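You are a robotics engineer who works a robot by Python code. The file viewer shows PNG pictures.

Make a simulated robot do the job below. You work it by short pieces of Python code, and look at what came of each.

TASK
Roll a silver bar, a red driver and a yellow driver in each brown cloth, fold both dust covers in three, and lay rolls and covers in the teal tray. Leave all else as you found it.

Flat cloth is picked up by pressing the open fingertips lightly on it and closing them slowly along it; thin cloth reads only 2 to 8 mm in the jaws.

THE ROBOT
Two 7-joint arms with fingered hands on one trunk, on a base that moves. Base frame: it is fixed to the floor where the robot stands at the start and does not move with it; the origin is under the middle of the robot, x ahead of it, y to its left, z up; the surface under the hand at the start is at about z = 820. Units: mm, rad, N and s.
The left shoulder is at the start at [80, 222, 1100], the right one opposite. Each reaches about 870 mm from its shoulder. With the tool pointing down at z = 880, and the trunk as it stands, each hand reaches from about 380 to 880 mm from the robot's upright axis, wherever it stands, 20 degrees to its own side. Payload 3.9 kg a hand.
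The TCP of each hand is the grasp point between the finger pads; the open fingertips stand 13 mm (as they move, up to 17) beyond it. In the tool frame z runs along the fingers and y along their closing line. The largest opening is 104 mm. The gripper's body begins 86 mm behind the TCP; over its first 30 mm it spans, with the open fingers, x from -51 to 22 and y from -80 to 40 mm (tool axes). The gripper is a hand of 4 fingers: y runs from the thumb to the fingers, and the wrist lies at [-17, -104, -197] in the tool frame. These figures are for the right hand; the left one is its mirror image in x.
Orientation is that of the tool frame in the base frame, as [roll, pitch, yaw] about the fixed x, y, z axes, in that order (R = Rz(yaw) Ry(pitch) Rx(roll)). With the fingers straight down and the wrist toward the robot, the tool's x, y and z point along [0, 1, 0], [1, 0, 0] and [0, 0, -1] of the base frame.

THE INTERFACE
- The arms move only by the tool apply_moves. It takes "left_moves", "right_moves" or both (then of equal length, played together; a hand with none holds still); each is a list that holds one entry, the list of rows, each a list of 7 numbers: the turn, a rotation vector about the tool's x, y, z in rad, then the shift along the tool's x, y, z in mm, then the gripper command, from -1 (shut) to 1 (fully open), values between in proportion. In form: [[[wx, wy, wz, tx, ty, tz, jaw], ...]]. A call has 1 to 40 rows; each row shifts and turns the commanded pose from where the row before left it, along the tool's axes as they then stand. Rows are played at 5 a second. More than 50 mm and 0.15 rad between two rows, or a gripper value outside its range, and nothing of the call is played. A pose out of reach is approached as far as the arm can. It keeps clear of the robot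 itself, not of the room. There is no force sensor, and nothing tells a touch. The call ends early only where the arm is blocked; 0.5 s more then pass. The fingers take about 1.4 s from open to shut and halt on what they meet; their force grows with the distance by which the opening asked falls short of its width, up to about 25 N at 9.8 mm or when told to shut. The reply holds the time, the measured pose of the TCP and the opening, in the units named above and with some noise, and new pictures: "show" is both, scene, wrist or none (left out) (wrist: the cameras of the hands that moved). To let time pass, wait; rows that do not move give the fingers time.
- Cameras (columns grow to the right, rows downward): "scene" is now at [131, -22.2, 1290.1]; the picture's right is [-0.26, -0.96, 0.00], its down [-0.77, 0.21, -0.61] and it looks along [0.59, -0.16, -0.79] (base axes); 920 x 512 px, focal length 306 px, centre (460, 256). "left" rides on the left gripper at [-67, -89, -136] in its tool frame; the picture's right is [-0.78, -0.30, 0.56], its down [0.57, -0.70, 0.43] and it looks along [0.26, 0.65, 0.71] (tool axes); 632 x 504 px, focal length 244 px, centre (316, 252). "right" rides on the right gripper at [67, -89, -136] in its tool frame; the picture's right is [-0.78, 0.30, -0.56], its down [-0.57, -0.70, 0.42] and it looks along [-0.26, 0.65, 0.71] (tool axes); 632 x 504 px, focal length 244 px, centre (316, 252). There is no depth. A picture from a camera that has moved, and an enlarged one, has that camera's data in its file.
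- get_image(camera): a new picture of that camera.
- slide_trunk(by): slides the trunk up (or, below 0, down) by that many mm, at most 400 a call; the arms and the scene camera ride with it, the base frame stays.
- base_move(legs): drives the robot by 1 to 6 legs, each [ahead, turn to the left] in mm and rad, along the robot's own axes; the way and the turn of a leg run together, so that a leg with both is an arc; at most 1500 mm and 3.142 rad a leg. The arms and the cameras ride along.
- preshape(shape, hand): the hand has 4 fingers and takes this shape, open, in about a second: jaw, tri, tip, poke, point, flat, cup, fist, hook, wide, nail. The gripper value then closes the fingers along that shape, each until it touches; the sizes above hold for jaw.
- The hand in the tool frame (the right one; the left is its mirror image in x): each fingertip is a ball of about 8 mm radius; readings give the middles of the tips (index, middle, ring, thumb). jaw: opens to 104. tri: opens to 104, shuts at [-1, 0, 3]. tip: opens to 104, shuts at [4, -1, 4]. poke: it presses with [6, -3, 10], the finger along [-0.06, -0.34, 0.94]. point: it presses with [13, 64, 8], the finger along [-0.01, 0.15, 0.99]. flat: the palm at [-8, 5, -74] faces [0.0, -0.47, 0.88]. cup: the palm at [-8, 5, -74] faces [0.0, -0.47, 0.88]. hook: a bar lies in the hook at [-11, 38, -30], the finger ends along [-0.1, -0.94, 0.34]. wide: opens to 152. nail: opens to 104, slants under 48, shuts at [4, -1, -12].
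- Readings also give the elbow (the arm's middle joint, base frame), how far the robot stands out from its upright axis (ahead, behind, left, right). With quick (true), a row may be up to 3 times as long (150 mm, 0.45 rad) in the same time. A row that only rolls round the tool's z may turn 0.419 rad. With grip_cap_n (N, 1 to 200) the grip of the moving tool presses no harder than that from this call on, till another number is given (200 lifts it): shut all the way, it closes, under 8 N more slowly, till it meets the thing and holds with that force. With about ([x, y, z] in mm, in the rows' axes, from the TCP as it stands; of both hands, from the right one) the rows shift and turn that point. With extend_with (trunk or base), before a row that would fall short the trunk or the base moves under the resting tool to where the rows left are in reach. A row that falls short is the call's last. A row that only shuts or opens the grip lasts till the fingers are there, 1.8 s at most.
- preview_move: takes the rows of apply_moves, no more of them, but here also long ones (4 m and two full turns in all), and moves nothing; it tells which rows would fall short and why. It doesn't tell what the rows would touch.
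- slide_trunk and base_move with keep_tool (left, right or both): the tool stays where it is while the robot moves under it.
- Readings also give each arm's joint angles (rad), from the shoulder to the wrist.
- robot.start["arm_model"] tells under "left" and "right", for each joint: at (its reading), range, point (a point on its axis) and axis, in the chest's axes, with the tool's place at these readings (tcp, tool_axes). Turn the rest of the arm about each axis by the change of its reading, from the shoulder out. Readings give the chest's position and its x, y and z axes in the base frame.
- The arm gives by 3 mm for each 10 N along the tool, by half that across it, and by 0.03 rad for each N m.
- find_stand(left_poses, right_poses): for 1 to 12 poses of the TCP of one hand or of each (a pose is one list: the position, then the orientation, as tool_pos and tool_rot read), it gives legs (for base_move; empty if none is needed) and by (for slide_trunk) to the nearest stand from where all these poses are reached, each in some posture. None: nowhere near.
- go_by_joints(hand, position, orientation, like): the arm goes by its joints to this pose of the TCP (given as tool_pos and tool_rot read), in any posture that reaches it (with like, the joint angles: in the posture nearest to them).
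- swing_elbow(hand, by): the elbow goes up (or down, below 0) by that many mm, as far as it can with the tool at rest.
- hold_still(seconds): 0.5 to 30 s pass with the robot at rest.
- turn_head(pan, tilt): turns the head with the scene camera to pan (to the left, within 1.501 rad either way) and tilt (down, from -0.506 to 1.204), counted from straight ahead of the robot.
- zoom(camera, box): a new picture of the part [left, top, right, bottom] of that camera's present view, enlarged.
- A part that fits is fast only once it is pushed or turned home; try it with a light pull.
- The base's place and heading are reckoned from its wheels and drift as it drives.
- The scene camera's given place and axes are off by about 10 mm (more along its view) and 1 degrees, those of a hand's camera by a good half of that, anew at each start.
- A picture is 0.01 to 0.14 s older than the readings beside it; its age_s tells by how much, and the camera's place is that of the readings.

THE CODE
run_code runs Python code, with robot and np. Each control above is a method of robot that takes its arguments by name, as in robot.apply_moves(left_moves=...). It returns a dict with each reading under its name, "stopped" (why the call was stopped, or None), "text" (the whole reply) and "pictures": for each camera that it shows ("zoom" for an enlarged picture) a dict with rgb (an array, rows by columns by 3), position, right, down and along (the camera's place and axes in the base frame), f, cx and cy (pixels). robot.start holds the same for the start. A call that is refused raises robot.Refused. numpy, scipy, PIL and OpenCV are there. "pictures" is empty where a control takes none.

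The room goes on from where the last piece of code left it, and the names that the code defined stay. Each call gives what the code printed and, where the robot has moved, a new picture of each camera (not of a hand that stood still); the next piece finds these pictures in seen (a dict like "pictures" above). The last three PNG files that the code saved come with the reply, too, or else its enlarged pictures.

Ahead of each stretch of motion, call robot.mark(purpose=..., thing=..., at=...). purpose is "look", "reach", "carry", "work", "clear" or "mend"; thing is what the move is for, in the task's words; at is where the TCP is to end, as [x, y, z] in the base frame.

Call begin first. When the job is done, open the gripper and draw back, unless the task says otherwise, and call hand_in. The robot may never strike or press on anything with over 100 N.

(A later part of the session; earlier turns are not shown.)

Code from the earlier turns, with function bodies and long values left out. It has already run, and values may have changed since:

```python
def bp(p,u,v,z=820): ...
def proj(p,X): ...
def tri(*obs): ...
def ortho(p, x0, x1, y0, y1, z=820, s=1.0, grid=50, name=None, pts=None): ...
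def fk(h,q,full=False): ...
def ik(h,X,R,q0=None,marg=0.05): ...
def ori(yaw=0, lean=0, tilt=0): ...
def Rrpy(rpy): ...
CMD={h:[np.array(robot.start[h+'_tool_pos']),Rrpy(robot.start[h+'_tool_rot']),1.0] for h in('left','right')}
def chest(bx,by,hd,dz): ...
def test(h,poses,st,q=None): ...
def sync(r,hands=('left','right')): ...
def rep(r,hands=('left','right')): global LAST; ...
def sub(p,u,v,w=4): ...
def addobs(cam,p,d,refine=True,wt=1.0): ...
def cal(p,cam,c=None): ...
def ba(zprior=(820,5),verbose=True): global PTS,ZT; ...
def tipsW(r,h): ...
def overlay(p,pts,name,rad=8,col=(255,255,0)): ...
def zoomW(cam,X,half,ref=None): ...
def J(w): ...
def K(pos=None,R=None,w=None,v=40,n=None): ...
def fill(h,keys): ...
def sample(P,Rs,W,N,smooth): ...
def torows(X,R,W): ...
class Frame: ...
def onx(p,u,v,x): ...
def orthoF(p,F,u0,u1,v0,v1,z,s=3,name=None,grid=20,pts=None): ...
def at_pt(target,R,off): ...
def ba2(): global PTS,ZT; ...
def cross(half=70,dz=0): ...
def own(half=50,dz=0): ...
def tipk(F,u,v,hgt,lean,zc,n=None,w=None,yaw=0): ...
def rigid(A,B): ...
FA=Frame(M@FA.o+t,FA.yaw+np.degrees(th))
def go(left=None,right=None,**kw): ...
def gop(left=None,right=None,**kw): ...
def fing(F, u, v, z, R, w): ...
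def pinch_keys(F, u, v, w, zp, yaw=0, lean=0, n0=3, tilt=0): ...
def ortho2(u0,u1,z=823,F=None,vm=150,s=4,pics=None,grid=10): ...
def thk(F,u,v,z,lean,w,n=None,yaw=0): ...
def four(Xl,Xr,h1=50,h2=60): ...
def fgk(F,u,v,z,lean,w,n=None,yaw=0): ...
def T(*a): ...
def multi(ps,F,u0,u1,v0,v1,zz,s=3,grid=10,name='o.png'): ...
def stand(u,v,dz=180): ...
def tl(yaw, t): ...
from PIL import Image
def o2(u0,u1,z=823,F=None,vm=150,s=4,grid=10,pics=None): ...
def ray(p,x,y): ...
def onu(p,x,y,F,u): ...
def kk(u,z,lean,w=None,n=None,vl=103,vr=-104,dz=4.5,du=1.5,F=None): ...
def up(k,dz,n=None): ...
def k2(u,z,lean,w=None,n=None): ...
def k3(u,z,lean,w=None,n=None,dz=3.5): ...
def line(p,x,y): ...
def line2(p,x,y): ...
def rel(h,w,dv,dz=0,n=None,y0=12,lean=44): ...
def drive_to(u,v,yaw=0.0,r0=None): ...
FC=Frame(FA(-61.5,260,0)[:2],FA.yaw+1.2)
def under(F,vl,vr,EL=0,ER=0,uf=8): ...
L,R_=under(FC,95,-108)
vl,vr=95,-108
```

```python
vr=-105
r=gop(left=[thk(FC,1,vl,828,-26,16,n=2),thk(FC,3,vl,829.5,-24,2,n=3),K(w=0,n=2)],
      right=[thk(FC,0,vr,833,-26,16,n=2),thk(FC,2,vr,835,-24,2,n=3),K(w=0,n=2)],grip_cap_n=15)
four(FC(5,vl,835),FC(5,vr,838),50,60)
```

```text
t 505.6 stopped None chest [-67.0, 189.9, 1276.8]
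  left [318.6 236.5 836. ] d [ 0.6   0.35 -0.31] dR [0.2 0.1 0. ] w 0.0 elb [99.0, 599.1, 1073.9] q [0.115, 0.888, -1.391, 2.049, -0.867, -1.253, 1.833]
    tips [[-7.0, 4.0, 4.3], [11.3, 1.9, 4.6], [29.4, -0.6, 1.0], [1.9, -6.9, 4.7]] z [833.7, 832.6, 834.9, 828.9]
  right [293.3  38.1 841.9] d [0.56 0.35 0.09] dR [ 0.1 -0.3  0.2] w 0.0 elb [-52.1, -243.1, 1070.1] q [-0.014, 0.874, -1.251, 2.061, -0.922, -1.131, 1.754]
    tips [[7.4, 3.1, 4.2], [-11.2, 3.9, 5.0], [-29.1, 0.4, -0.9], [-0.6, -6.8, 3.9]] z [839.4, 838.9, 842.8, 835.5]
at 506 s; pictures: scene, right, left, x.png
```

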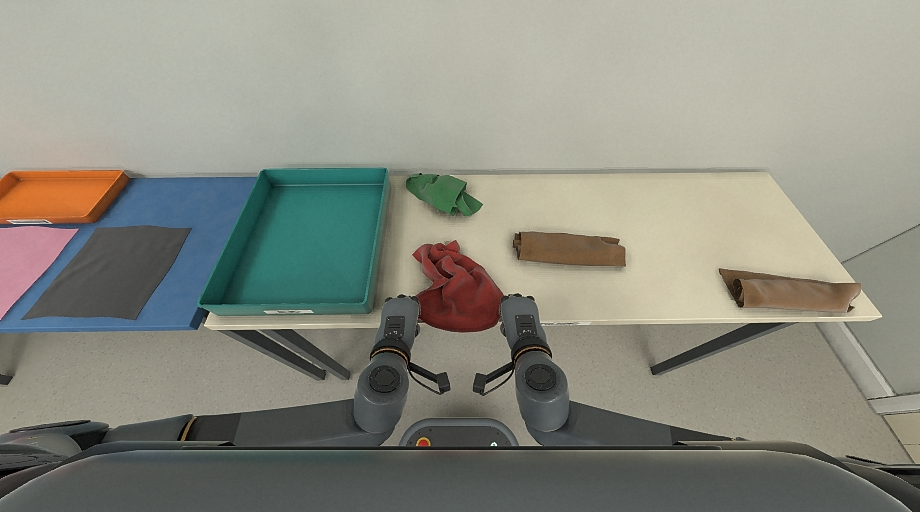

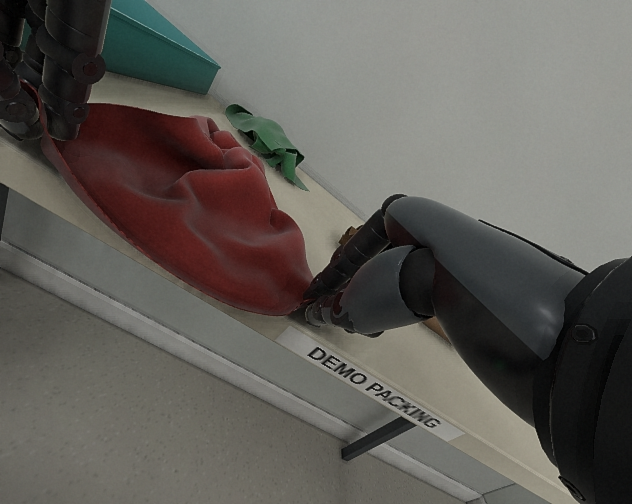

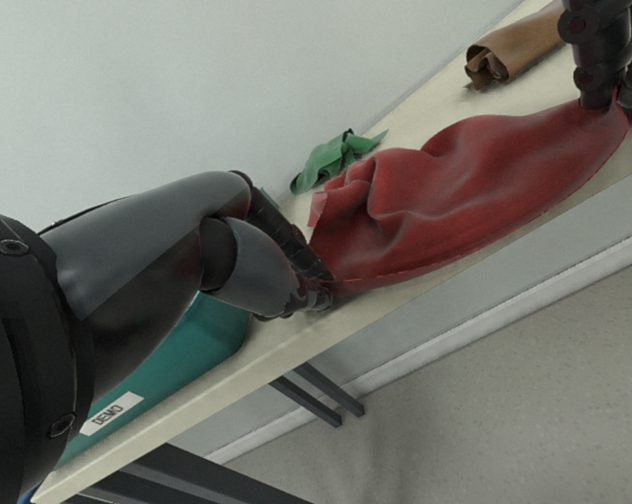

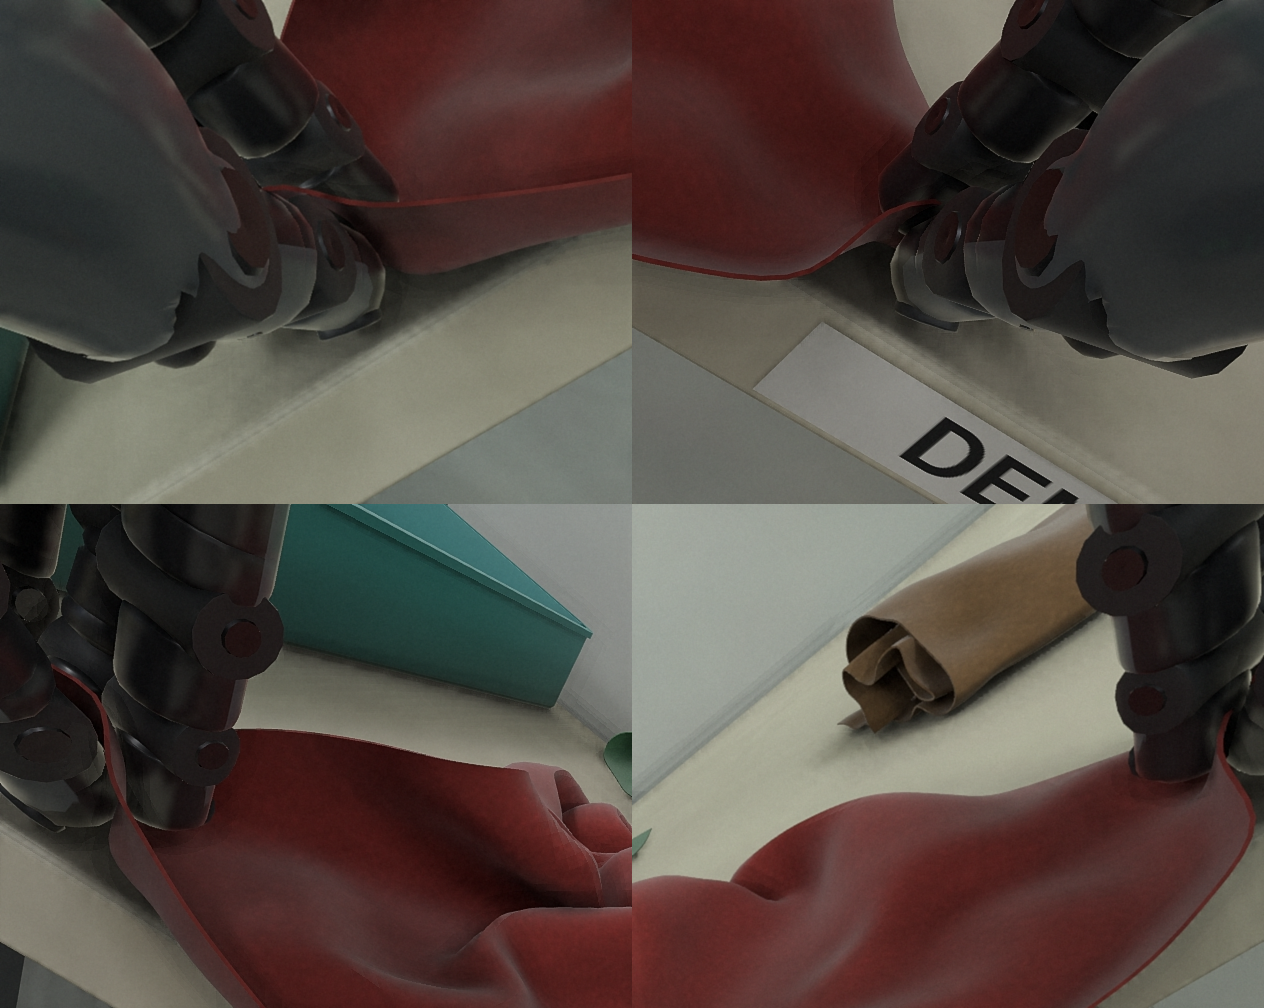

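```python
def kc(u,z,lean,w=None,n=None,vc=-5,sep=204,F=None,dz=4.5,du=0,yw=0):
    F=F or FC
    return K(F(u,vc+sep/2,z),F.R(-yw,lean),w,n=n),K(F(u+du,vc-sep/2,z+dz),F.R(yw,lean),w,n=n)
def run(ks,**kw): return gop(left=[k[0] for k in ks],right=[k[1] for k in ks],**kw)
ks=[kc(25,875,-24,sep=202,n=3),kc(75,1000,-24,sep=206,n=5),kc(125,1150,-24,sep=206,n=6)]
robot.mark(purpose='work',thing='red dust cover',at=list(map(float,ks[-1][0]['pos'])))
r=run(ks)
psn=zoomW('scene',FC(125,-5,1000),170);Image.fromarray(psn['rgb']).save('x.png')
```

```text
t 508.8 stopped None chest [-66.5, 190.0, 1276.0]
  left [ 432.2  226.  1149.7] d [ 0.59  0.71 -0.3 ] dR [0.  0.1 0.1] w 0.0 elb [188.0, 505.9, 1049.9] q [0.391, 0.548, -0.67, 2.505, -0.148, -1.737, 0.902]
    tips [[-7.0, 4.0, 4.3], [11.3, 1.9, 4.6], [29.4, -0.6, 1.0], [1.9, -6.9, 4.7]] z [1147.4, 1146.3, 1148.5, 1142.6]
  right [ 407.3   21.4 1154.9] d [0.69 0.59 0.4 ] dR [-0.2  0.   0.3] w 0.0 elb [93.0, -182.1, 1050.0] q [0.398, 0.536, -0.644, 2.501, -0.112, -1.714, 0.86]
    tips [[7.4, 3.1, 4.2], [-11.2, 3.9, 5.0], [-29.1, 0.4, -0.9], [0.1, -6.2, 3.9]] z [1152.3, 1152.0, 1156.0, 1148.8]
at 510 s; pictures: scene, right, left, x.png
```

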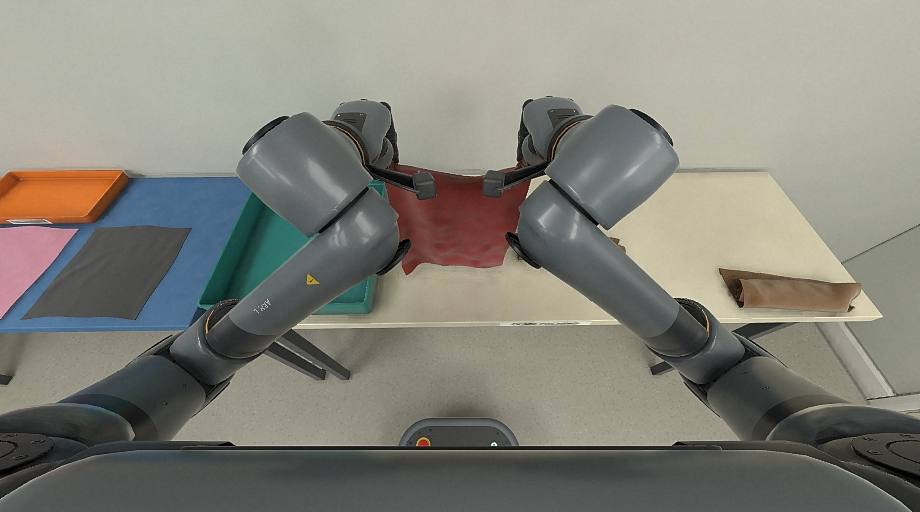

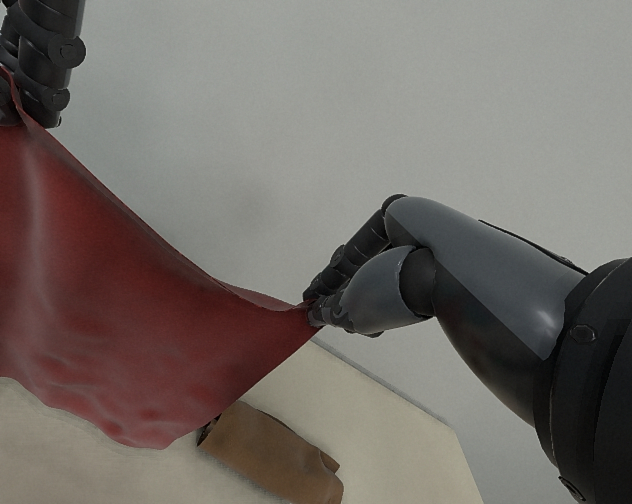

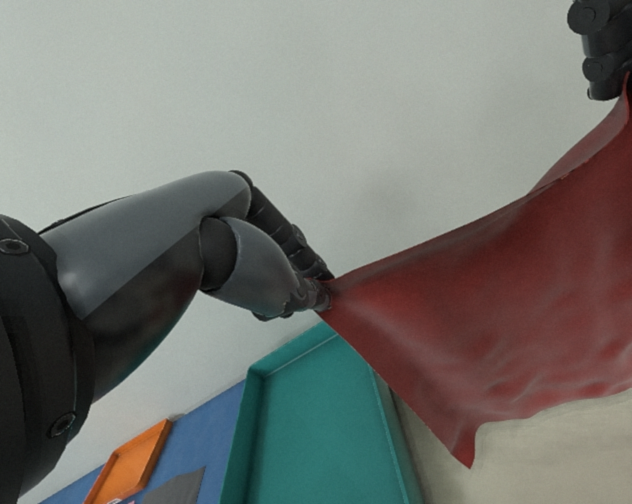

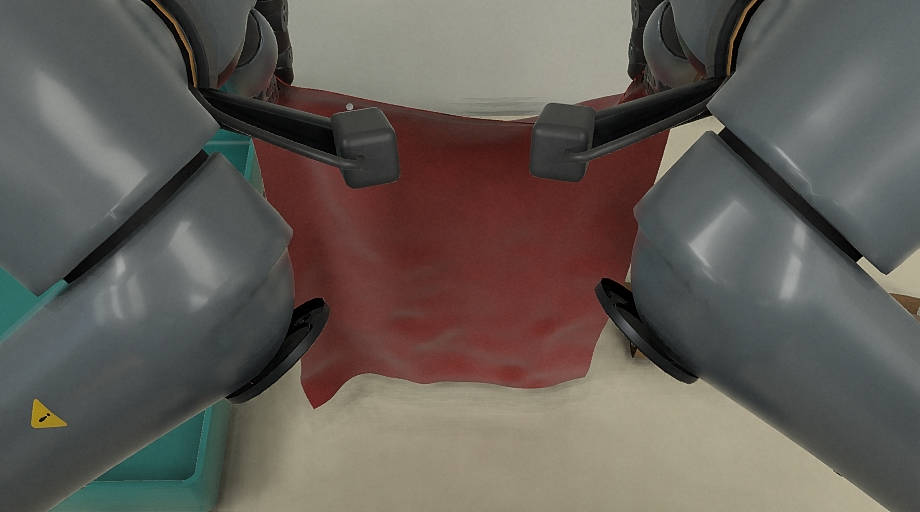

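```python
pl=cal(robot.get_image(camera='left')['pictures']['left'],'left');pr=cal(robot.get_image(camera='right')['pictures']['right'],'right')
def vortho(p,F,u,v0,v1,z0,z1,s=2,grid=20):
    import cv2
    vs=v1-np.arange(int((v1-v0)*s))/s;zs=z1-np.arange(int((z1-z0)*s))/s
    V,Z=np.meshgrid(vs,zs);o=F(u,0,0);ev=F(u,1,0)-o
    X=o[None,None]+V[...,None]*ev+Z[...,None]*np.array([0,0,1.])
    d=X-np.array(p['position']);a=d@np.array(p['along'])
    x=p['cx']+p['f']*(d@np.array(p['right']))/a;y=p['cy']+p['f']*(d@np.array(p['down']))/a;x[a<=0]=-1
    im=cv2.remap(np.ascontiguousarray(p['rgb']),x.astype('f4'),y.astype('f4'),cv2.INTER_CUBIC)
    ov=im.copy()
    for v in range(int(np.ceil(v0/grid)*grid),int(v1),grid):
        c=int((v1-v)*s);cv2.line(ov,(c,0),(c,im.shape[0]),(0,0,255),1)
    for z in range(int(np.ceil(z0/grid)*grid),int(z1),grid):
        c=int((z1-z)*s);cv2.line(ov,(0,c),(im.shape[1],c),(0,0,255),1)
    im=cv2.addWeighted(im,.75,ov,.25,0)
    for v in range(int(np.ceil(v0/grid)*grid),int(v1),grid*2): cv2.putText(im,str(v),(int((v1-v)*s)+2,12),0,.4,(0,0,200),1)
    for z in range(int(np.ceil(z0/grid)*grid),int(z1),grid): cv2.putText(im,str(z),(2,int((z1-z)*s)-2),0,.4,(0,0,200),1)
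    return im
Image.fromarray(np.hstack([vortho(p_,FC,128,-150,140,820,1180,s=2) for p_ in(psn,pl,pr)])).save('o.png')
def TF(F,*a):
    x=tri(*a);x=x[0] if isinstance(x,tuple) else x
    return F.inv(x).round(1)
```

```text
at 511 s; pictures: o.png
```

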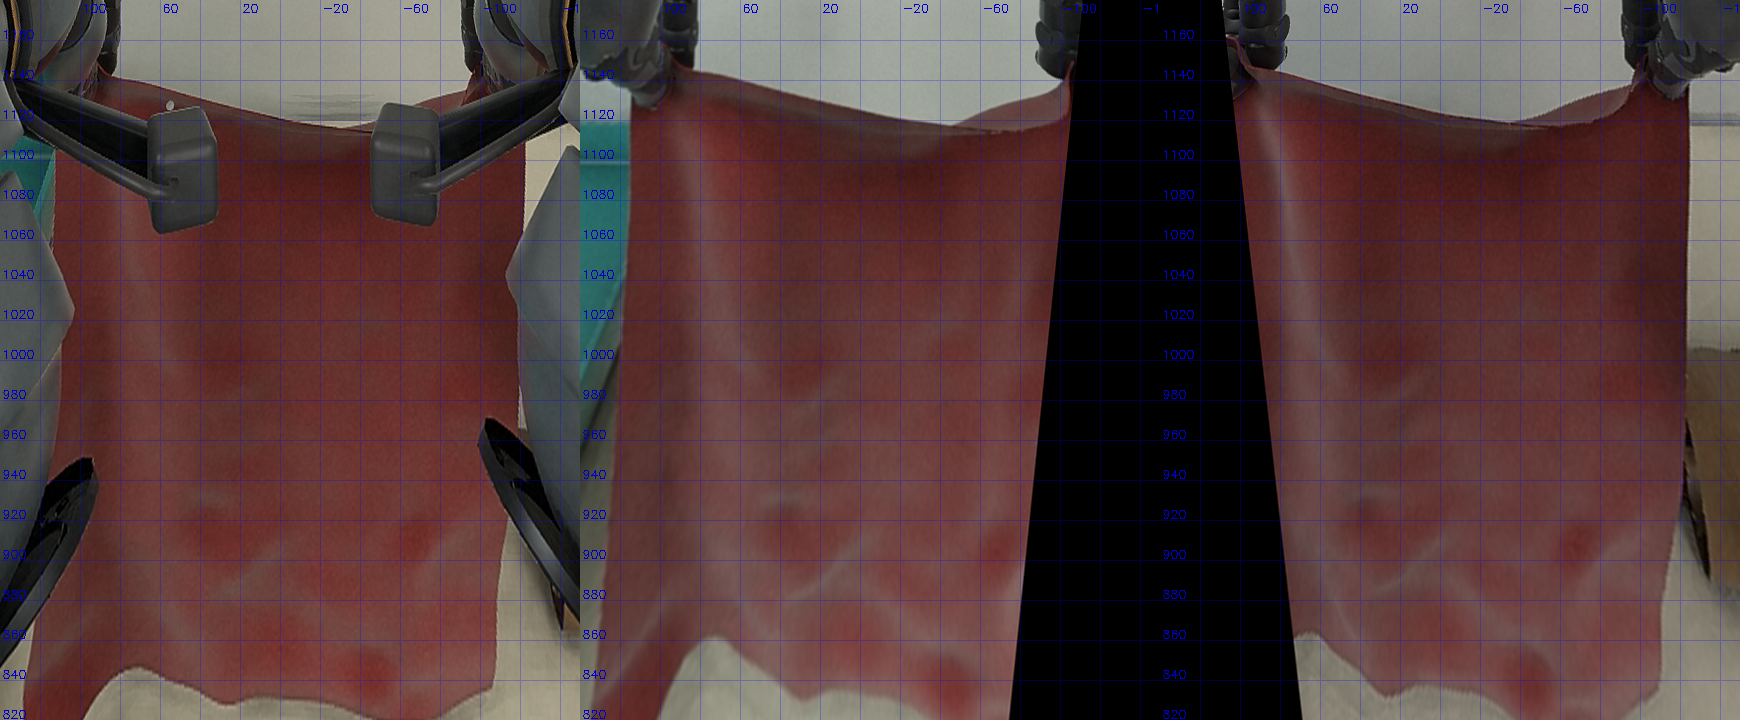

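```python
def vp(p,v,z,u=128): return proj(p,FC(u,v,z))
print('BL corner',TF(FC,(psn,315,408),(pl,471,469)),tri((psn,315,408),(pl,471,469))[1])
print('notch',TF(FC,(psn,*vp(psn,73,847)),(pl,*vp(pl,73,862)),(pr,*vp(pr,66,864))))
print('mid',TF(FC,(psn,*vp(psn,27,828)),(pl,*vp(pl,29,831)),(pr,*vp(pr,25,832))))
print('BR',TF(FC,(psn,*vp(psn,-106,837)),(pr,*vp(pr,-109,836))))
print(FC.inv(psn['position']),FC.inv(pl['position']))
```

```text
BL corner [110.1 118.2 820.9] [1.2, 1.2]
notch [143.1  76.7 822.7]
mid [133.   27.8 818. ]
BR [ 126.5 -106.9  840. ]
[-236.45   -2.98 1455.48] [ -17.77   36.66 1236.23]
at 511 s; pictures: none, as the robot has not moved
```

```python
tgt=FA.inv(FC(-435,-275,0));legs=drive_to(tgt[0],tgt[1],1.2);print(legs)
robot.mark(purpose='carry',thing='red dust cover',at=list(map(float,FC(52,-172,1270))))
r=robot.slide_trunk(by=120);sync(r)
r=robot.base_move(legs=legs);sync(r);rep(r)
print(r['robot x, y, heading'],FC.inv(np.r_[r['robot x, y, heading'][:2],0]))
```

```text
[[0, 1.3324532344747233], [-286.9016378230916, 0], [0, -1.3150760683391278]]
t 521.8 stopped None chest [-162.6, -78.8, 1395.9]
  left [ 334.8  -31.2 1269.4] d [0. 0. 0.] dR [0. 0. 0.] w 0.0 elb [83.0, 242.2, 1169.1] q [0.389, 0.543, -0.672, 2.503, -0.155, -1.737, 0.901]
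    tips [[-6.9, 2.9, 4.2], [11.0, 4.2, 5.0], [29.4, -0.6, 1.0], [3.2, -6.2, 3.4]] z [1266.7, 1266.5, 1268.2, 1263.8]
  right [ 315.5 -235.9 1273.9] d [0. 0. 0.] dR [0. 0. 0.] w 0.0 elb [7.2, -446.1, 1170.0] q [0.398, 0.534, -0.651, 2.498, -0.124, -1.717, 0.867]
    tips [[7.7, 2.1, 4.5], [-11.2, 3.9, 5.0], [-29.1, 0.4, -0.9], [-2.6, -6.5, 4.3]] z [1270.6, 1271.0, 1275.0, 1267.3]
[-164.2, -79.3, -0.117] [-429.45 -276.62    0.  ]
at 522 s; pictures: scene, right, left
```

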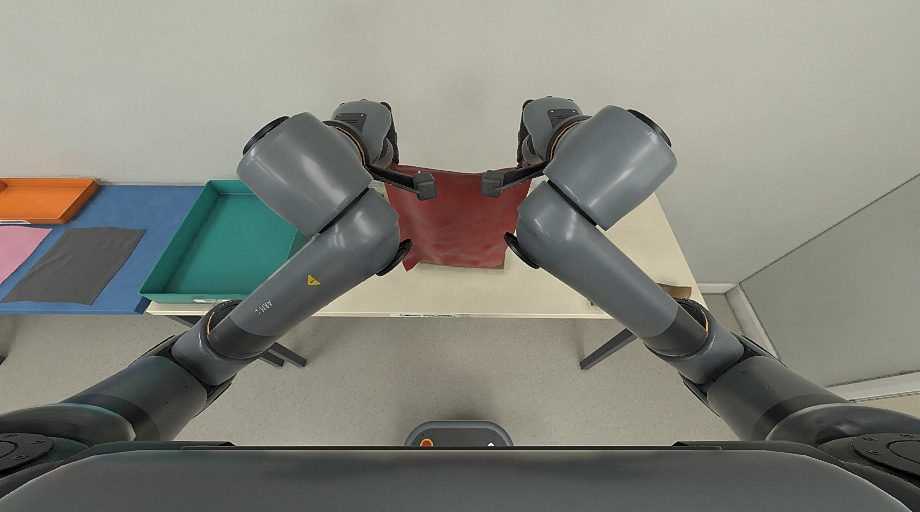

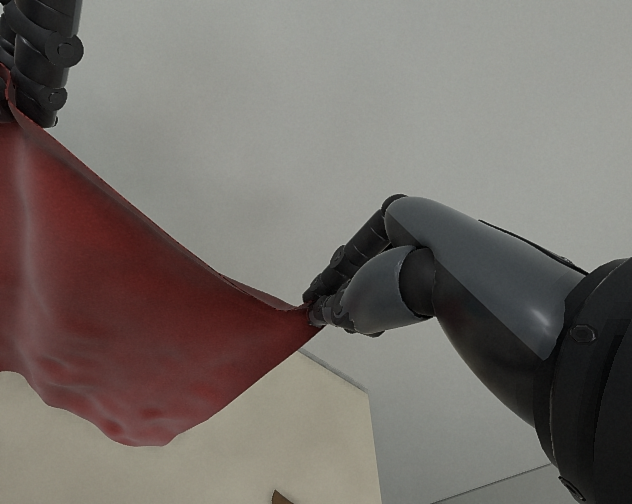

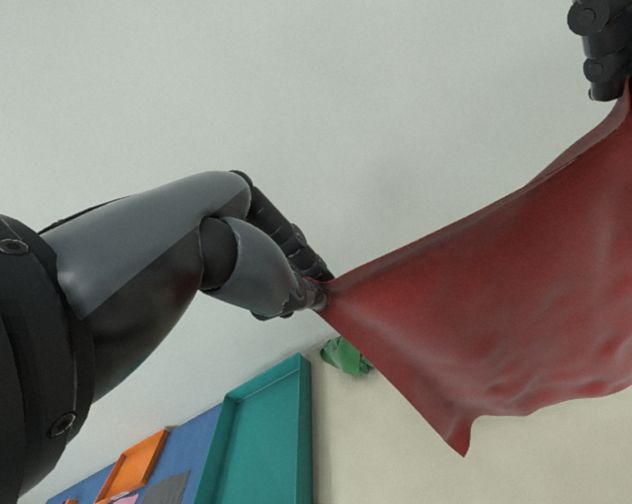

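```python
pl=cal(robot.get_image(camera='left')['pictures']['left'],'left');pr=cal(robot.get_image(camera='right')['pictures']['right'],'right');ps0=cal(robot.get_image(camera='scene')['pictures']['scene'],'scene')
pe=zoomW('scene',FC(0,-275,822),150)
orthoF(pe,FC,-50,160,-520,-30,822,s=3,name='o.png',grid=10)
psn=zoomW('scene',FC(58,-277,1100),170)
Image.fromarray(np.hstack([vortho(p_,FC,60,-420,-130,900,1300,s=2) for p_ in(psn,pl,pr)])).save('y.png')
```

```text
at 523 s; pictures: o.png, y.png
```

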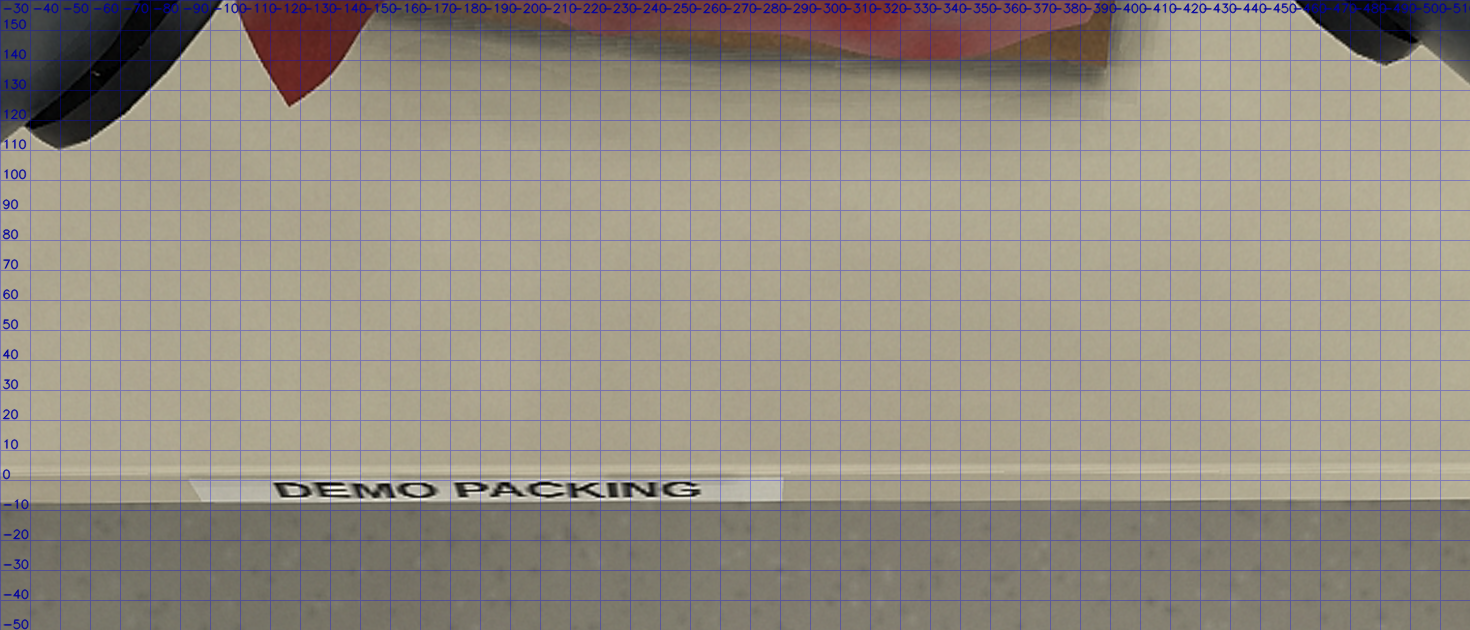

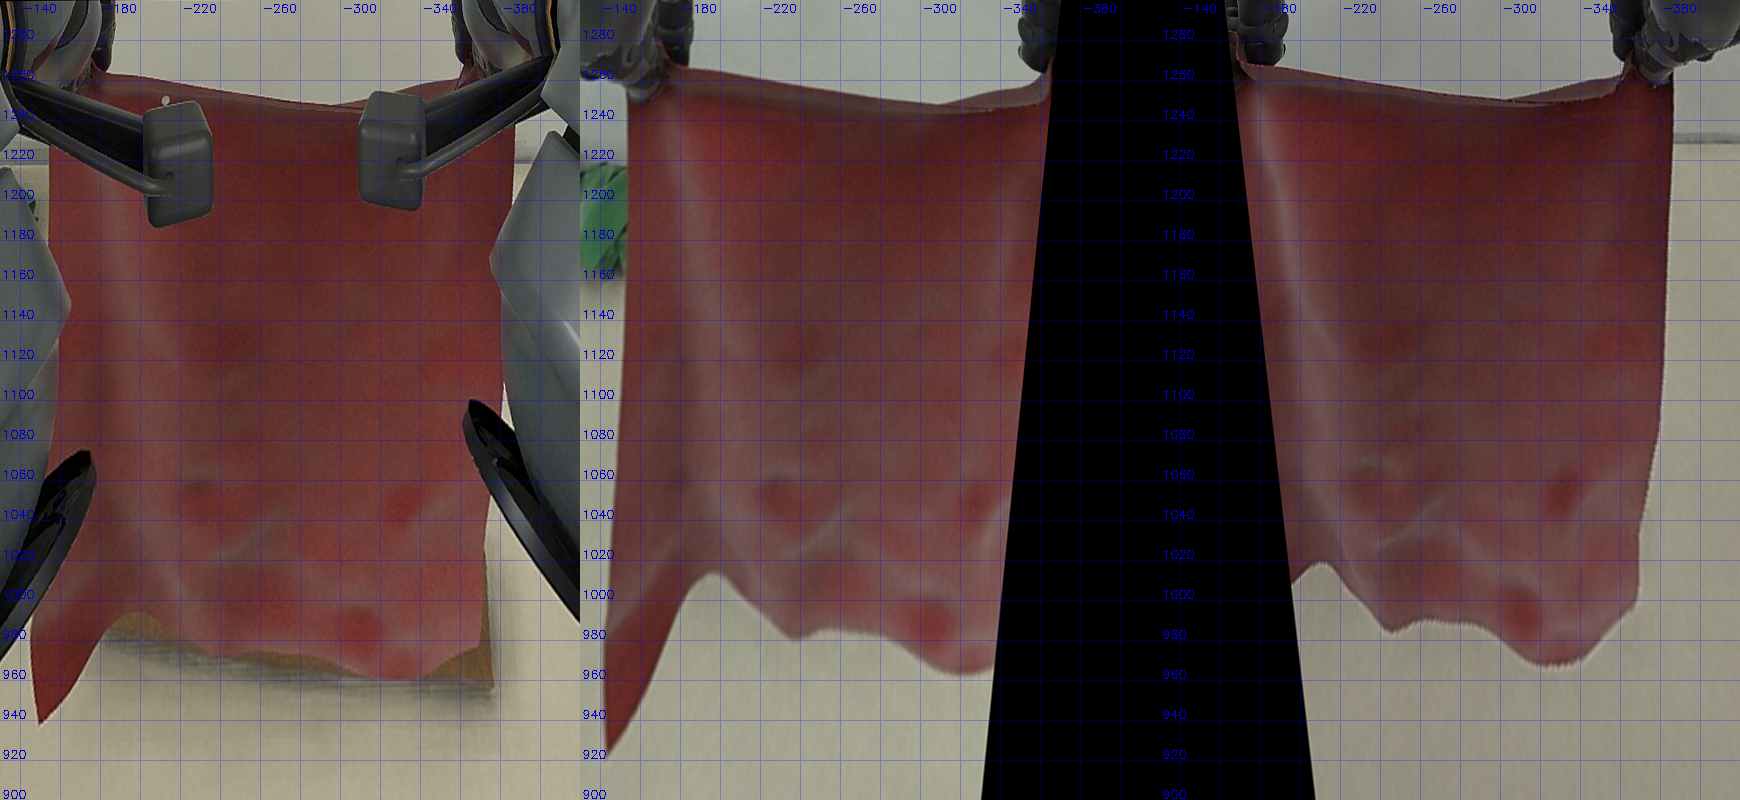

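```python
def vp(p,v,z,u=60): return proj(p,FC(u,v,z))
print('BL',TF(FC,(psn,*vp(psn,-149,938)),(pl,*vp(pl,-143,920))))
print('notch',TF(FC,(psn,*vp(psn,-198,995)),(pl,*vp(pl,-197,1014)),(pr,*vp(pr,-211,1019))))
print('mid',TF(FC,(psn,*vp(psn,-240,971)),(pl,*vp(pl,-239,980)),(pr,*vp(pr,-246,984))))
print('low',TF(FC,(psn,*vp(psn,-330,960)),(pr,*vp(pr,-330,967))))
print('BR',TF(FC,(psn,*vp(psn,-369,977)),(pr,*vp(pr,-369,997))))
print(FC.inv(CMD['left'][0]),FC.inv(CMD['right'][0]))
a=zoomW('right',CMD['left'][0],45)['rgb'];b=zoomW('left',CMD['right'][0],45)['rgb'];c=zoomW('left',CMD['left'][0],45)['rgb'];d=zoomW('right',CMD['right'][0],45)['rgb']
Image.fromarray(np.vstack([np.hstack([c,d]),np.hstack([a,b])])).save('x.png')
```

```text
BL [  45.8 -153.1  963.4]
notch [  87.1 -191.2  950.1]
mid [  72.3 -239.5  949.2]
low [  65.8 -330.9  949.9]
BR [  77.8 -375.3  947.7]
[  60.03 -168.34 1269.4 ] [  65.7  -373.87 1273.9 ]
at 523 s; pictures: x.png
```

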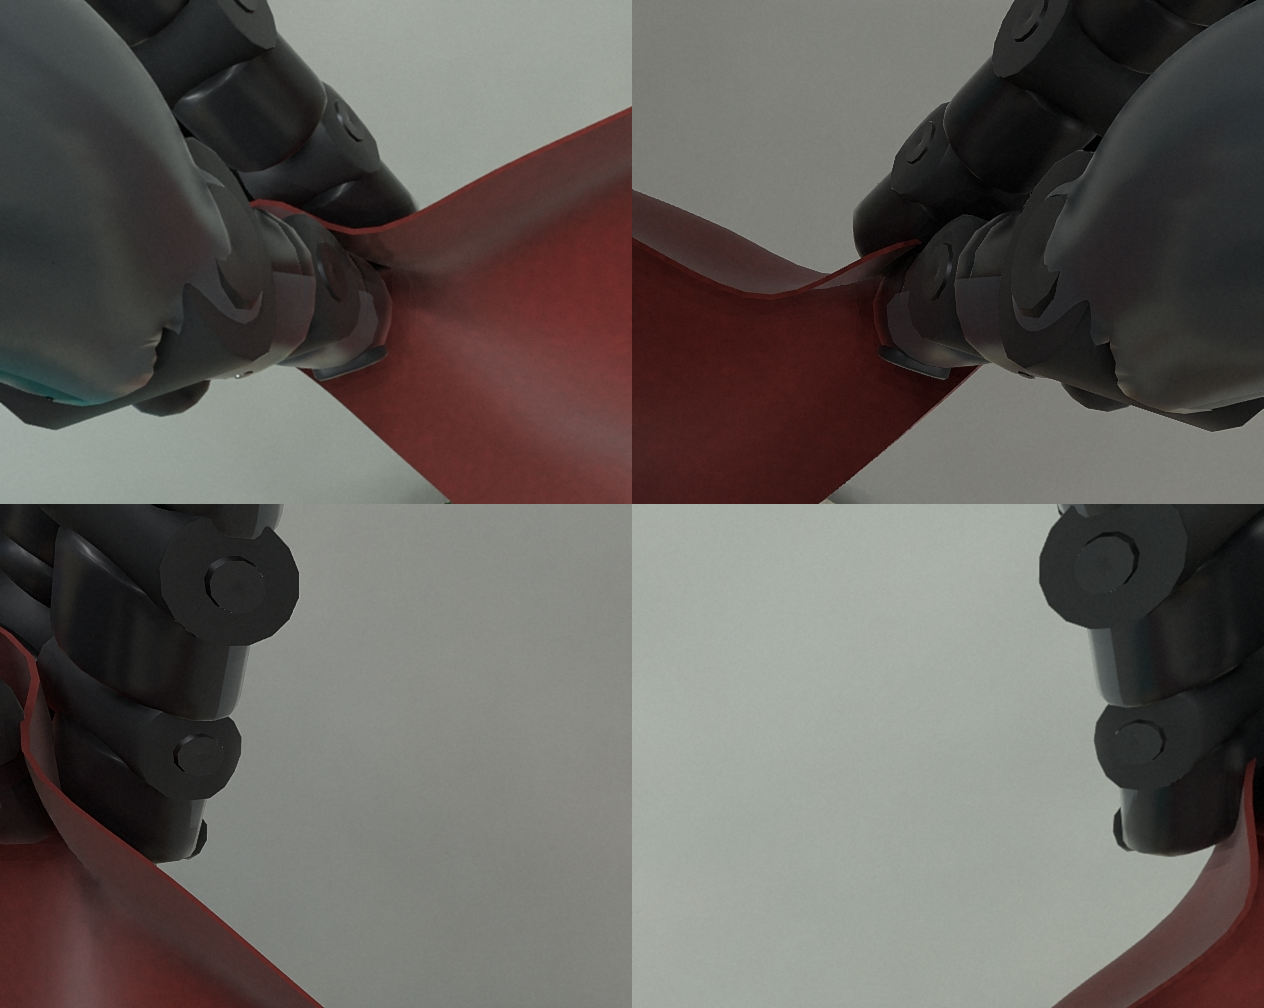

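```python
def sim(path,L=326,ell=12.5,mu=0.6,ds=4.0,t=2.0,step=3.0,th0=None,keep=None):
    # path: (u,h,lean) of the pinch; table top z=0 for u>0. returns shapes at the path's keys
    N=int(round(L/ds));ds=L/N;B=ell**3;k=400.
    th=np.full(N,-np.pi/2) if th0 is None else th0.copy();tri_=np.tril(np.ones((N,N)))
    D=np.eye(N)-np.eye(N,k=-1);Kb=B/ds*D.T@D
    I,J=np.nonzero(np.abs(np.arange(N)[:,None]-np.arange(N-1)[None,:]-.5)>3)
    def pos(th,X): return X+ds*np.c_[np.cumsum(np.cos(th)),np.cumsum(np.sin(th))]
    def contacts(P):
        q=np.c_[-(P[:,0]-2),P[:,1]+2];qq=np.maximum(q,0);n=np.hypot(*qq.T);d=np.where(n>0,n,q.max(1))-2
        nn=np.where((n>0)[:,None],qq/np.maximum(n,1e-9)[:,None],np.where((q[:,0]>q[:,1])[:,None],[1.,0],[0,1.]))*[-1,1]
        m=(d<t/2)&(P[:,1]>-27);i=np.nonzero(m)[0];W=np.zeros((len(i),N));W[np.arange(len(i)),i]=1
        a=P[J];e=P[J+1]-a;s=np.clip(((P[I]-a)*e).sum(1)/ds**2,0,1);r=P[I]-a-s[:,None]*e;dd=np.hypot(*r.T);m2=np.nonzero(dd<t)[0]
        W2=np.zeros((len(m2),N));ar=np.arange(len(m2));W2[ar,I[m2]]=1;W2[ar,J[m2]]=-(1-s[m2]);W2[ar,J[m2]+1]=-s[m2]
        return np.vstack([W,W2]),np.vstack([nn[i],r[m2]/np.maximum(dd[m2],1e-6)[:,None]]),np.r_[t/2-d[i],t-dd[m2]]
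    out=[];cur=np.array(path[0],float);P0=pos(th,cur[:2])
    for tgt in path:
        tgt=np.array(tgt,float);n=max(1,int(np.ceil(np.hypot(*(tgt-cur)[:2])/step)));c0=cur.copy()
        for st in range(n):
            cur=c0+(tgt-c0)*(st+1)/n;X=cur[:2];ta=-np.pi/2-np.radians(cur[2])
            Wf,nf,pf=contacts(P0);lam=mu*k*pf;tf=nf[:,::-1]*[1,-1]
            def E(th):
                P=pos(th,X);W,nn,pen=contacts(P);b=D@th;b[0]-=ta;sl=((Wf@(P-P0))*tf).sum(1)
                return B/ds/2*b@b+ds*P[:,1].sum()+k/2*pen@pen+lam@np.sqrt(sl**2+.003)+.02*((P-P0)**2).sum()/2,P,W,nn,pen,b,sl
            e,P,W,nn,pen,b,sl=E(th)
            for it in range(25):
                Jx=-ds*tri_*np.sin(th);Jz=ds*tri_*np.cos(th);rr=np.sqrt(sl**2+.003)
                G=np.c_[np.zeros(N),np.full(N,ds)]-k*W.T@(nn*pen[:,None])+Wf.T@(tf*(lam*sl/rr)[:,None])+.02*(P-P0)
                g=B/ds*D.T@b+Jx.T@G[:,0]+Jz.T@G[:,1]
                A=nn[:,:1]*(W@Jx)+nn[:,1:]*(W@Jz);Af=tf[:,:1]*(Wf@Jx)+tf[:,1:]*(Wf@Jz)
                Gs=np.cumsum(G[::-1],0)[::-1];geo=np.maximum(-ds*(Gs[:,0]*np.cos(th)+Gs[:,1]*np.sin(th)),0)
                H=Kb+k*A.T@A+Af.T@(Af*(lam/rr)[:,None])+np.diag(geo)+.02*(Jx.T@Jx+Jz.T@Jz)
                dth=-np.linalg.solve(H,g);mv=np.abs(np.r_[Jx@dth,Jz@dth]).max();al=min(1,1.0/max(mv,1e-9))
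                for ls in range(6):
                    o=E(th+al*dth)
                    if o[0]<e: break
                    al*=.4
                else: break
                th=th+al*dth;e,P,W,nn,pen,b,sl=o
                if mv*al<.01: break
            P0=P
        out.append(np.vstack([X,P]))
    return out,th
def draw(outs,name='o.png',s=3):
    import cv2
    im=np.full((int(330*s),int(260*s),3),255,np.uint8);f=lambda P:np.c_[(P[:,0]+80)*s,(260-P[:,1])*s].astype(np.int32)
    for u in range(-80,180,20): cv2.line(im,(int((u+80)*s),0),(int((u+80)*s),im.shape[0]),(225,225,225),1);cv2.putText(im,str(u),(int((u+80)*s),im.shape[0]-5),0,.4,(0,0,0),1)
    cv2.polylines(im,[f(np.array([[0,-27],[0,0],[180,0]]))],False,(0,0,0),1)
    for i,P in enumerate(outs): cv2.polylines(im,[f(P)],False,[(255,0,0),(0,160,0),(0,0,255),(200,120,0),(160,0,160),(0,160,160)][i%6],1,cv2.LINE_AA)
    return im
import time;t0=time.time()
path=[(-25,290,-10),(20,296,-10),(70,262,-5),(102,222,0),(80,203,0),(40,168,0),(-15,118,0),(10,88,10),(55,52,20),(92,16,30)]
outs,th=sim(path,step=1.5);print(time.time()-t0)
Image.fromarray(draw(outs[1:])).save('o.png');print([o[-1].round() for o in outs])
```

```text
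2.7475147247314453
[array([-25., -36.]), array([ -2., -29.]), array([ -3., -47.]), array([ -5., -50.]), array([ -4., -50.]), array([ -5., -53.]), array([ -4., -54.]), array([ -5., -54.]), array([ -5., -55.]), array([ -6., -56.])]
at 523 s; pictures: o.png
```

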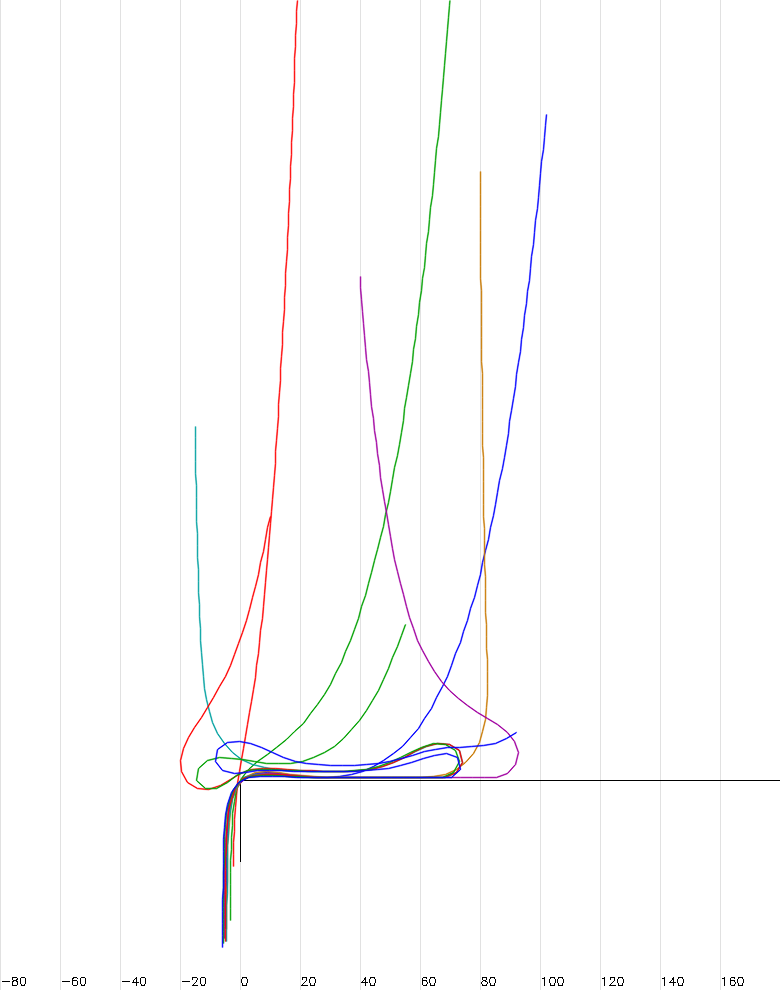

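```python
def report(o):
    P=o[-1];x=P[:,0];N=len(x);return dict(pinch=x[0].round(1),fold2=x[:N//2+5].max().round(1),fold1=x[N//2-5:].min().round(1),E0=x[-1].round(1),top=P[10:,1].max().round(1))
path=[(112,330,-15),(85,308,-15),(45,275,-15),(-25,222,-15),(-12,205,-10),(25,180,-5),(70,145,0),(112,112,0),(92,92,-5),(45,58,-15),(-8,18,-24)]
for ell,mu in((12.5,.6),(16,.6),(10,.6),(12.5,1.0),(12.5,.35)):
    outs,th=sim(path,step=1.5,ell=ell,mu=mu);print(ell,mu,report(outs),[o[-1,0].round() for o in outs])
    if (ell,mu)==(12.5,.6): Image.fromarray(draw(outs[1:])).save('o.png')
```

```text
12.5 0.6 {'pinch': np.float64(-8.0), 'fold2': np.float64(77.6), 'fold1': np.float64(-13.6), 'E0': np.float64(112.9), 'top': np.float64(14.2)} [np.float64(112.0), np.float64(115.0), np.float64(115.0), np.float64(114.0), np.float64(114.0), np.float64(114.0), np.float64(114.0), np.float64(113.0), np.float64(113.0), np.float64(113.0), np.float64(113.0)]
16 0.6 {'pinch': np.float64(-8.0), 'fold2': np.float64(84.3), 'fold1': np.float64(-7.5), 'E0': np.float64(114.2), 'top': np.float64(17.5)} [np.float64(112.0), np.float64(116.0), np.float64(116.0), np.float64(115.0), np.float64(115.0), np.float64(115.0), np.float64(114.0), np.float64(115.0), np.float64(115.0), np.float64(114.0), np.float64(114.0)]
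10 0.6 {'pinch': np.float64(-8.0), 'fold2': np.float64(75.4), 'fold1': np.float64(-12.4), 'E0': np.float64(111.9), 'top': np.float64(12.2)} [np.float64(112.0), np.float64(114.0), np.float64(114.0), np.float64(114.0), np.float64(113.0), np.float64(114.0), np.float64(113.0), np.float64(113.0), np.float64(113.0), np.float64(113.0), np.float64(112.0)]
12.5 1.0 {'pinch': np.float64(-8.0), 'fold2': np.float64(76.2), 'fold1': np.float64(-14.5), 'E0': np.float64(113.0), 'top': np.float64(14.4)} [np.float64(112.0), np.float64(115.0), np.float64(115.0), np.float64(114.0), np.float64(114.0), np.float64(114.0), np.float64(114.0), np.float64(114.0), np.float64(114.0), np.float64(113.0), np.float64(113.0)]
12.5 0.35 {'pinch': np.float64(-8.0), 'fold2': np.float64(81.2), 'fold1': np.float64(-12.0), 'E0': np.float64(112.9), 'top': np.float64(14.3)} [np.float64(112.0), np.float64(115.0), np.float64(115.0), np.float64(114.0), np.float64(114.0), np.float64(114.0), np.float64(113.0), np.float64(113.0), np.float64(113.0), np.float64(113.0), np.float64(113.0)]
at 523 s; pictures: o.png
```

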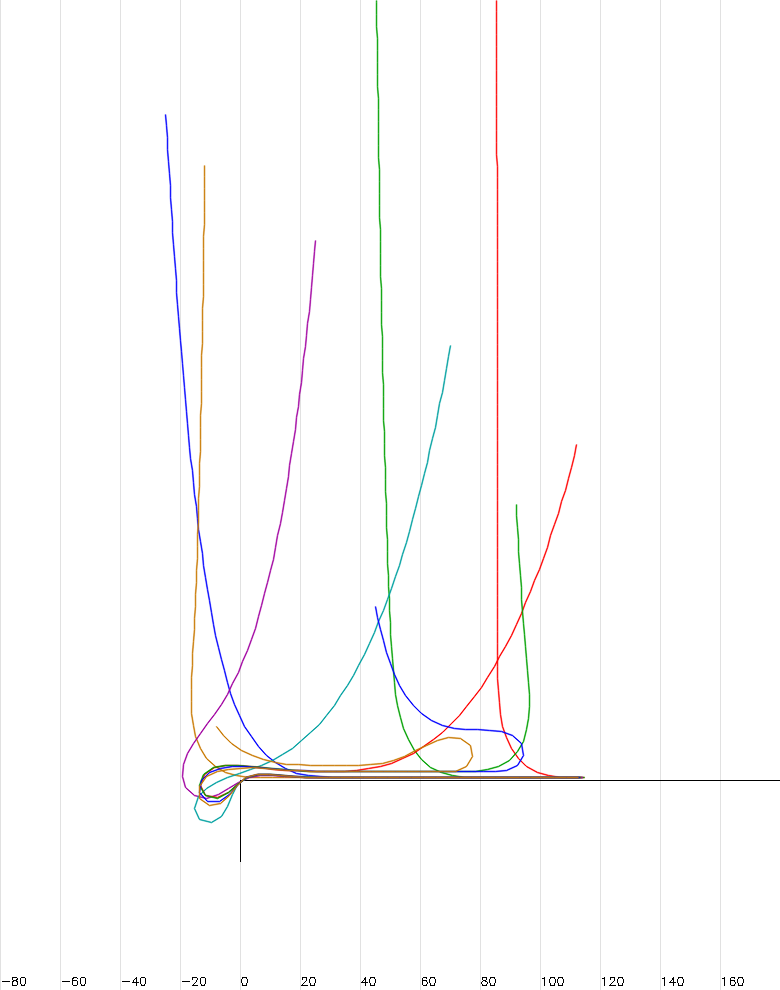

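```python
def mk(e0=87,a=232,b=112,uf=-8):
    return [(e0,330,-15),(e0-27,308,-15),(20,276,-15),(-22,a+12,-15),(-6,a-6,-10),(35,a-28,-5),(82,(a-28+b)/2+8,0),(122,b+10,0),(100,b-12,-5),(48,62,-15),(uf,18,-24)]
for a,b in((232,112),(236,118),(240,122)):
  path=mk(87,a,b)
  for ell,mu in((12.5,.6),(16,.6),(10,.4)):
    outs,th=sim(path,step=1.5,ell=ell,mu=mu);print(a,b,ell,mu,{k:float(v) for k,v in report(outs).items()},'low',[float(o[:,1].min().round()) for o in outs[4:]])
    if (a,ell)==(236,12.5): Image.fromarray(draw(outs[1:])).save('o.png')
```

```text
232 112 12.5 0.6 {'pinch': -8.0, 'fold2': 86.8, 'fold1': -14.8, 'E0': 88.5, 'top': 14.1} low [1.0, -6.0, -11.0, -9.0, -10.0, -11.0, -12.0]
232 112 16 0.6 {'pinch': -8.0, 'fold2': 99.1, 'fold1': -5.4, 'E0': 90.1, 'top': 17.4} low [1.0, -3.0, 1.0, 1.0, 1.0, 1.0, 1.0]
232 112 10 0.4 {'pinch': -8.0, 'fold2': 85.3, 'fold1': -12.4, 'E0': 84.6, 'top': 11.6} low [0.0, -8.0, -14.0, -13.0, -13.0, -17.0, -19.0]
236 118 12.5 0.6 {'pinch': -8.0, 'fold2': 102.0, 'fold1': -4.3, 'E0': 89.6, 'top': 12.4} low [1.0, -4.0, 1.0, 1.0, 1.0, 1.0, 1.0]
236 118 16 0.6 {'pinch': -8.0, 'fold2': 103.7, 'fold1': -0.9, 'E0': 90.2, 'top': 16.7} low [1.0, -1.0, 1.0, 1.0, 1.0, 1.0, 1.0]
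236 118 10 0.4 {'pinch': -8.0, 'fold2': 88.6, 'fold1': -12.6, 'E0': 85.0, 'top': 11.9} low [1.0, -6.0, -11.0, -9.0, -10.0, -12.0, -16.0]
240 122 12.5 0.6 {'pinch': -8.0, 'fold2': 105.4, 'fold1': -0.9, 'E0': 89.8, 'top': 11.8} low [1.0, -1.0, 1.0, 1.0, 1.0, 1.0, 1.0]
240 122 16 0.6 {'pinch': -8.0, 'fold2': 107.0, 'fold1': 1.8, 'E0': 90.3, 'top': 14.5} low [1.0, -0.0, 1.0, 1.0, 1.0, 1.0, 1.0]
240 122 10 0.4 {'pinch': -8.0, 'fold2': 102.5, 'fold1': -5.4, 'E0': 87.7, 'top': 9.8} low [1.0, -3.0, 0.0, 1.0, 1.0, 1.0, 0.0]
at 523 s; pictures: o.png
```

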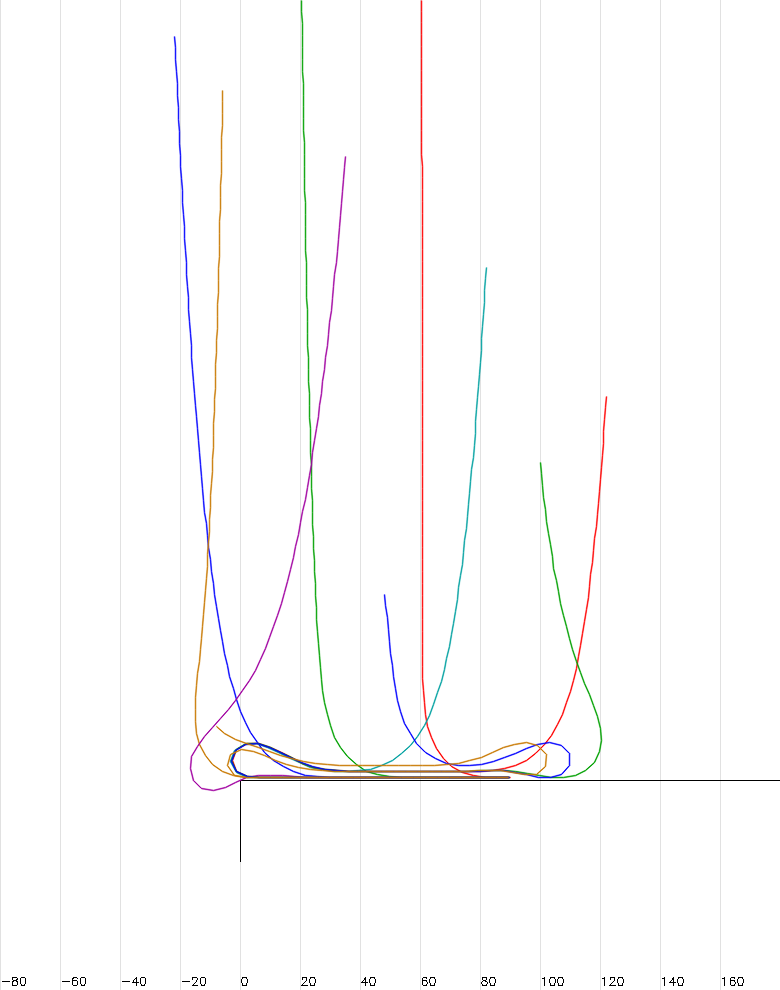

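```python
FD=Frame(FC(6,-272,0)[:2],FC.yaw)
def kh(u,h,lean,n=None,w=None,F=None,sep=206,vc=0): return kc(u,818+h,lean,w=w,n=n,vc=vc,sep=sep,F=F or FD)
P=mk(80,233,112)
ks=[kh(78,385,-18,n=3),kh(*P[0],n=4),kh(*P[1],n=3),kh(*P[2],n=3),kh(*P[3],n=4)]
robot.mark(purpose='work',thing='fold red dust cover in three',at=list(map(float,ks[-1][0]['pos'])))
r=run(ks)
psn=zoomW('scene',FD(20,0,860),130);Image.fromarray(psn['rgb']).save('x.png')
```

```text
t 526.8 stopped None chest [-162.4, -79.3, 1396.0]
  left [ 259.4  -23.2 1063.1] d [ 0.14 -0.57  0.1 ] dR [-0.1 -0.2 -0.2] w 0.0 elb [-67.9, 300.2, 1156.9] q [-0.127, 0.684, -0.901, 2.37, -0.494, -1.267, 1.108]
    tips [[-6.9, 2.9, 4.2], [11.1, 3.8, 6.1], [29.4, -0.6, 1.0], [3.2, -6.2, 3.4]] z [1059.8, 1058.2, 1061.9, 1058.2]
  right [ 234.  -227.2 1067.5] d [-0.26 -0.09 -0.  ] dR [0. 0. 0.] w 0.0 elb [-154.0, -466.9, 1154.9] q [-0.119, 0.668, -0.913, 2.379, -0.503, -1.306, 1.108]
    tips [[7.7, 2.1, 4.5], [-11.2, 3.9, 5.0], [-29.1, 0.4, -0.9], [-2.6, -6.5, 4.3]] z [1063.7, 1063.7, 1068.5, 1061.7]
at 527 s; pictures: scene, right, left, x.png
```

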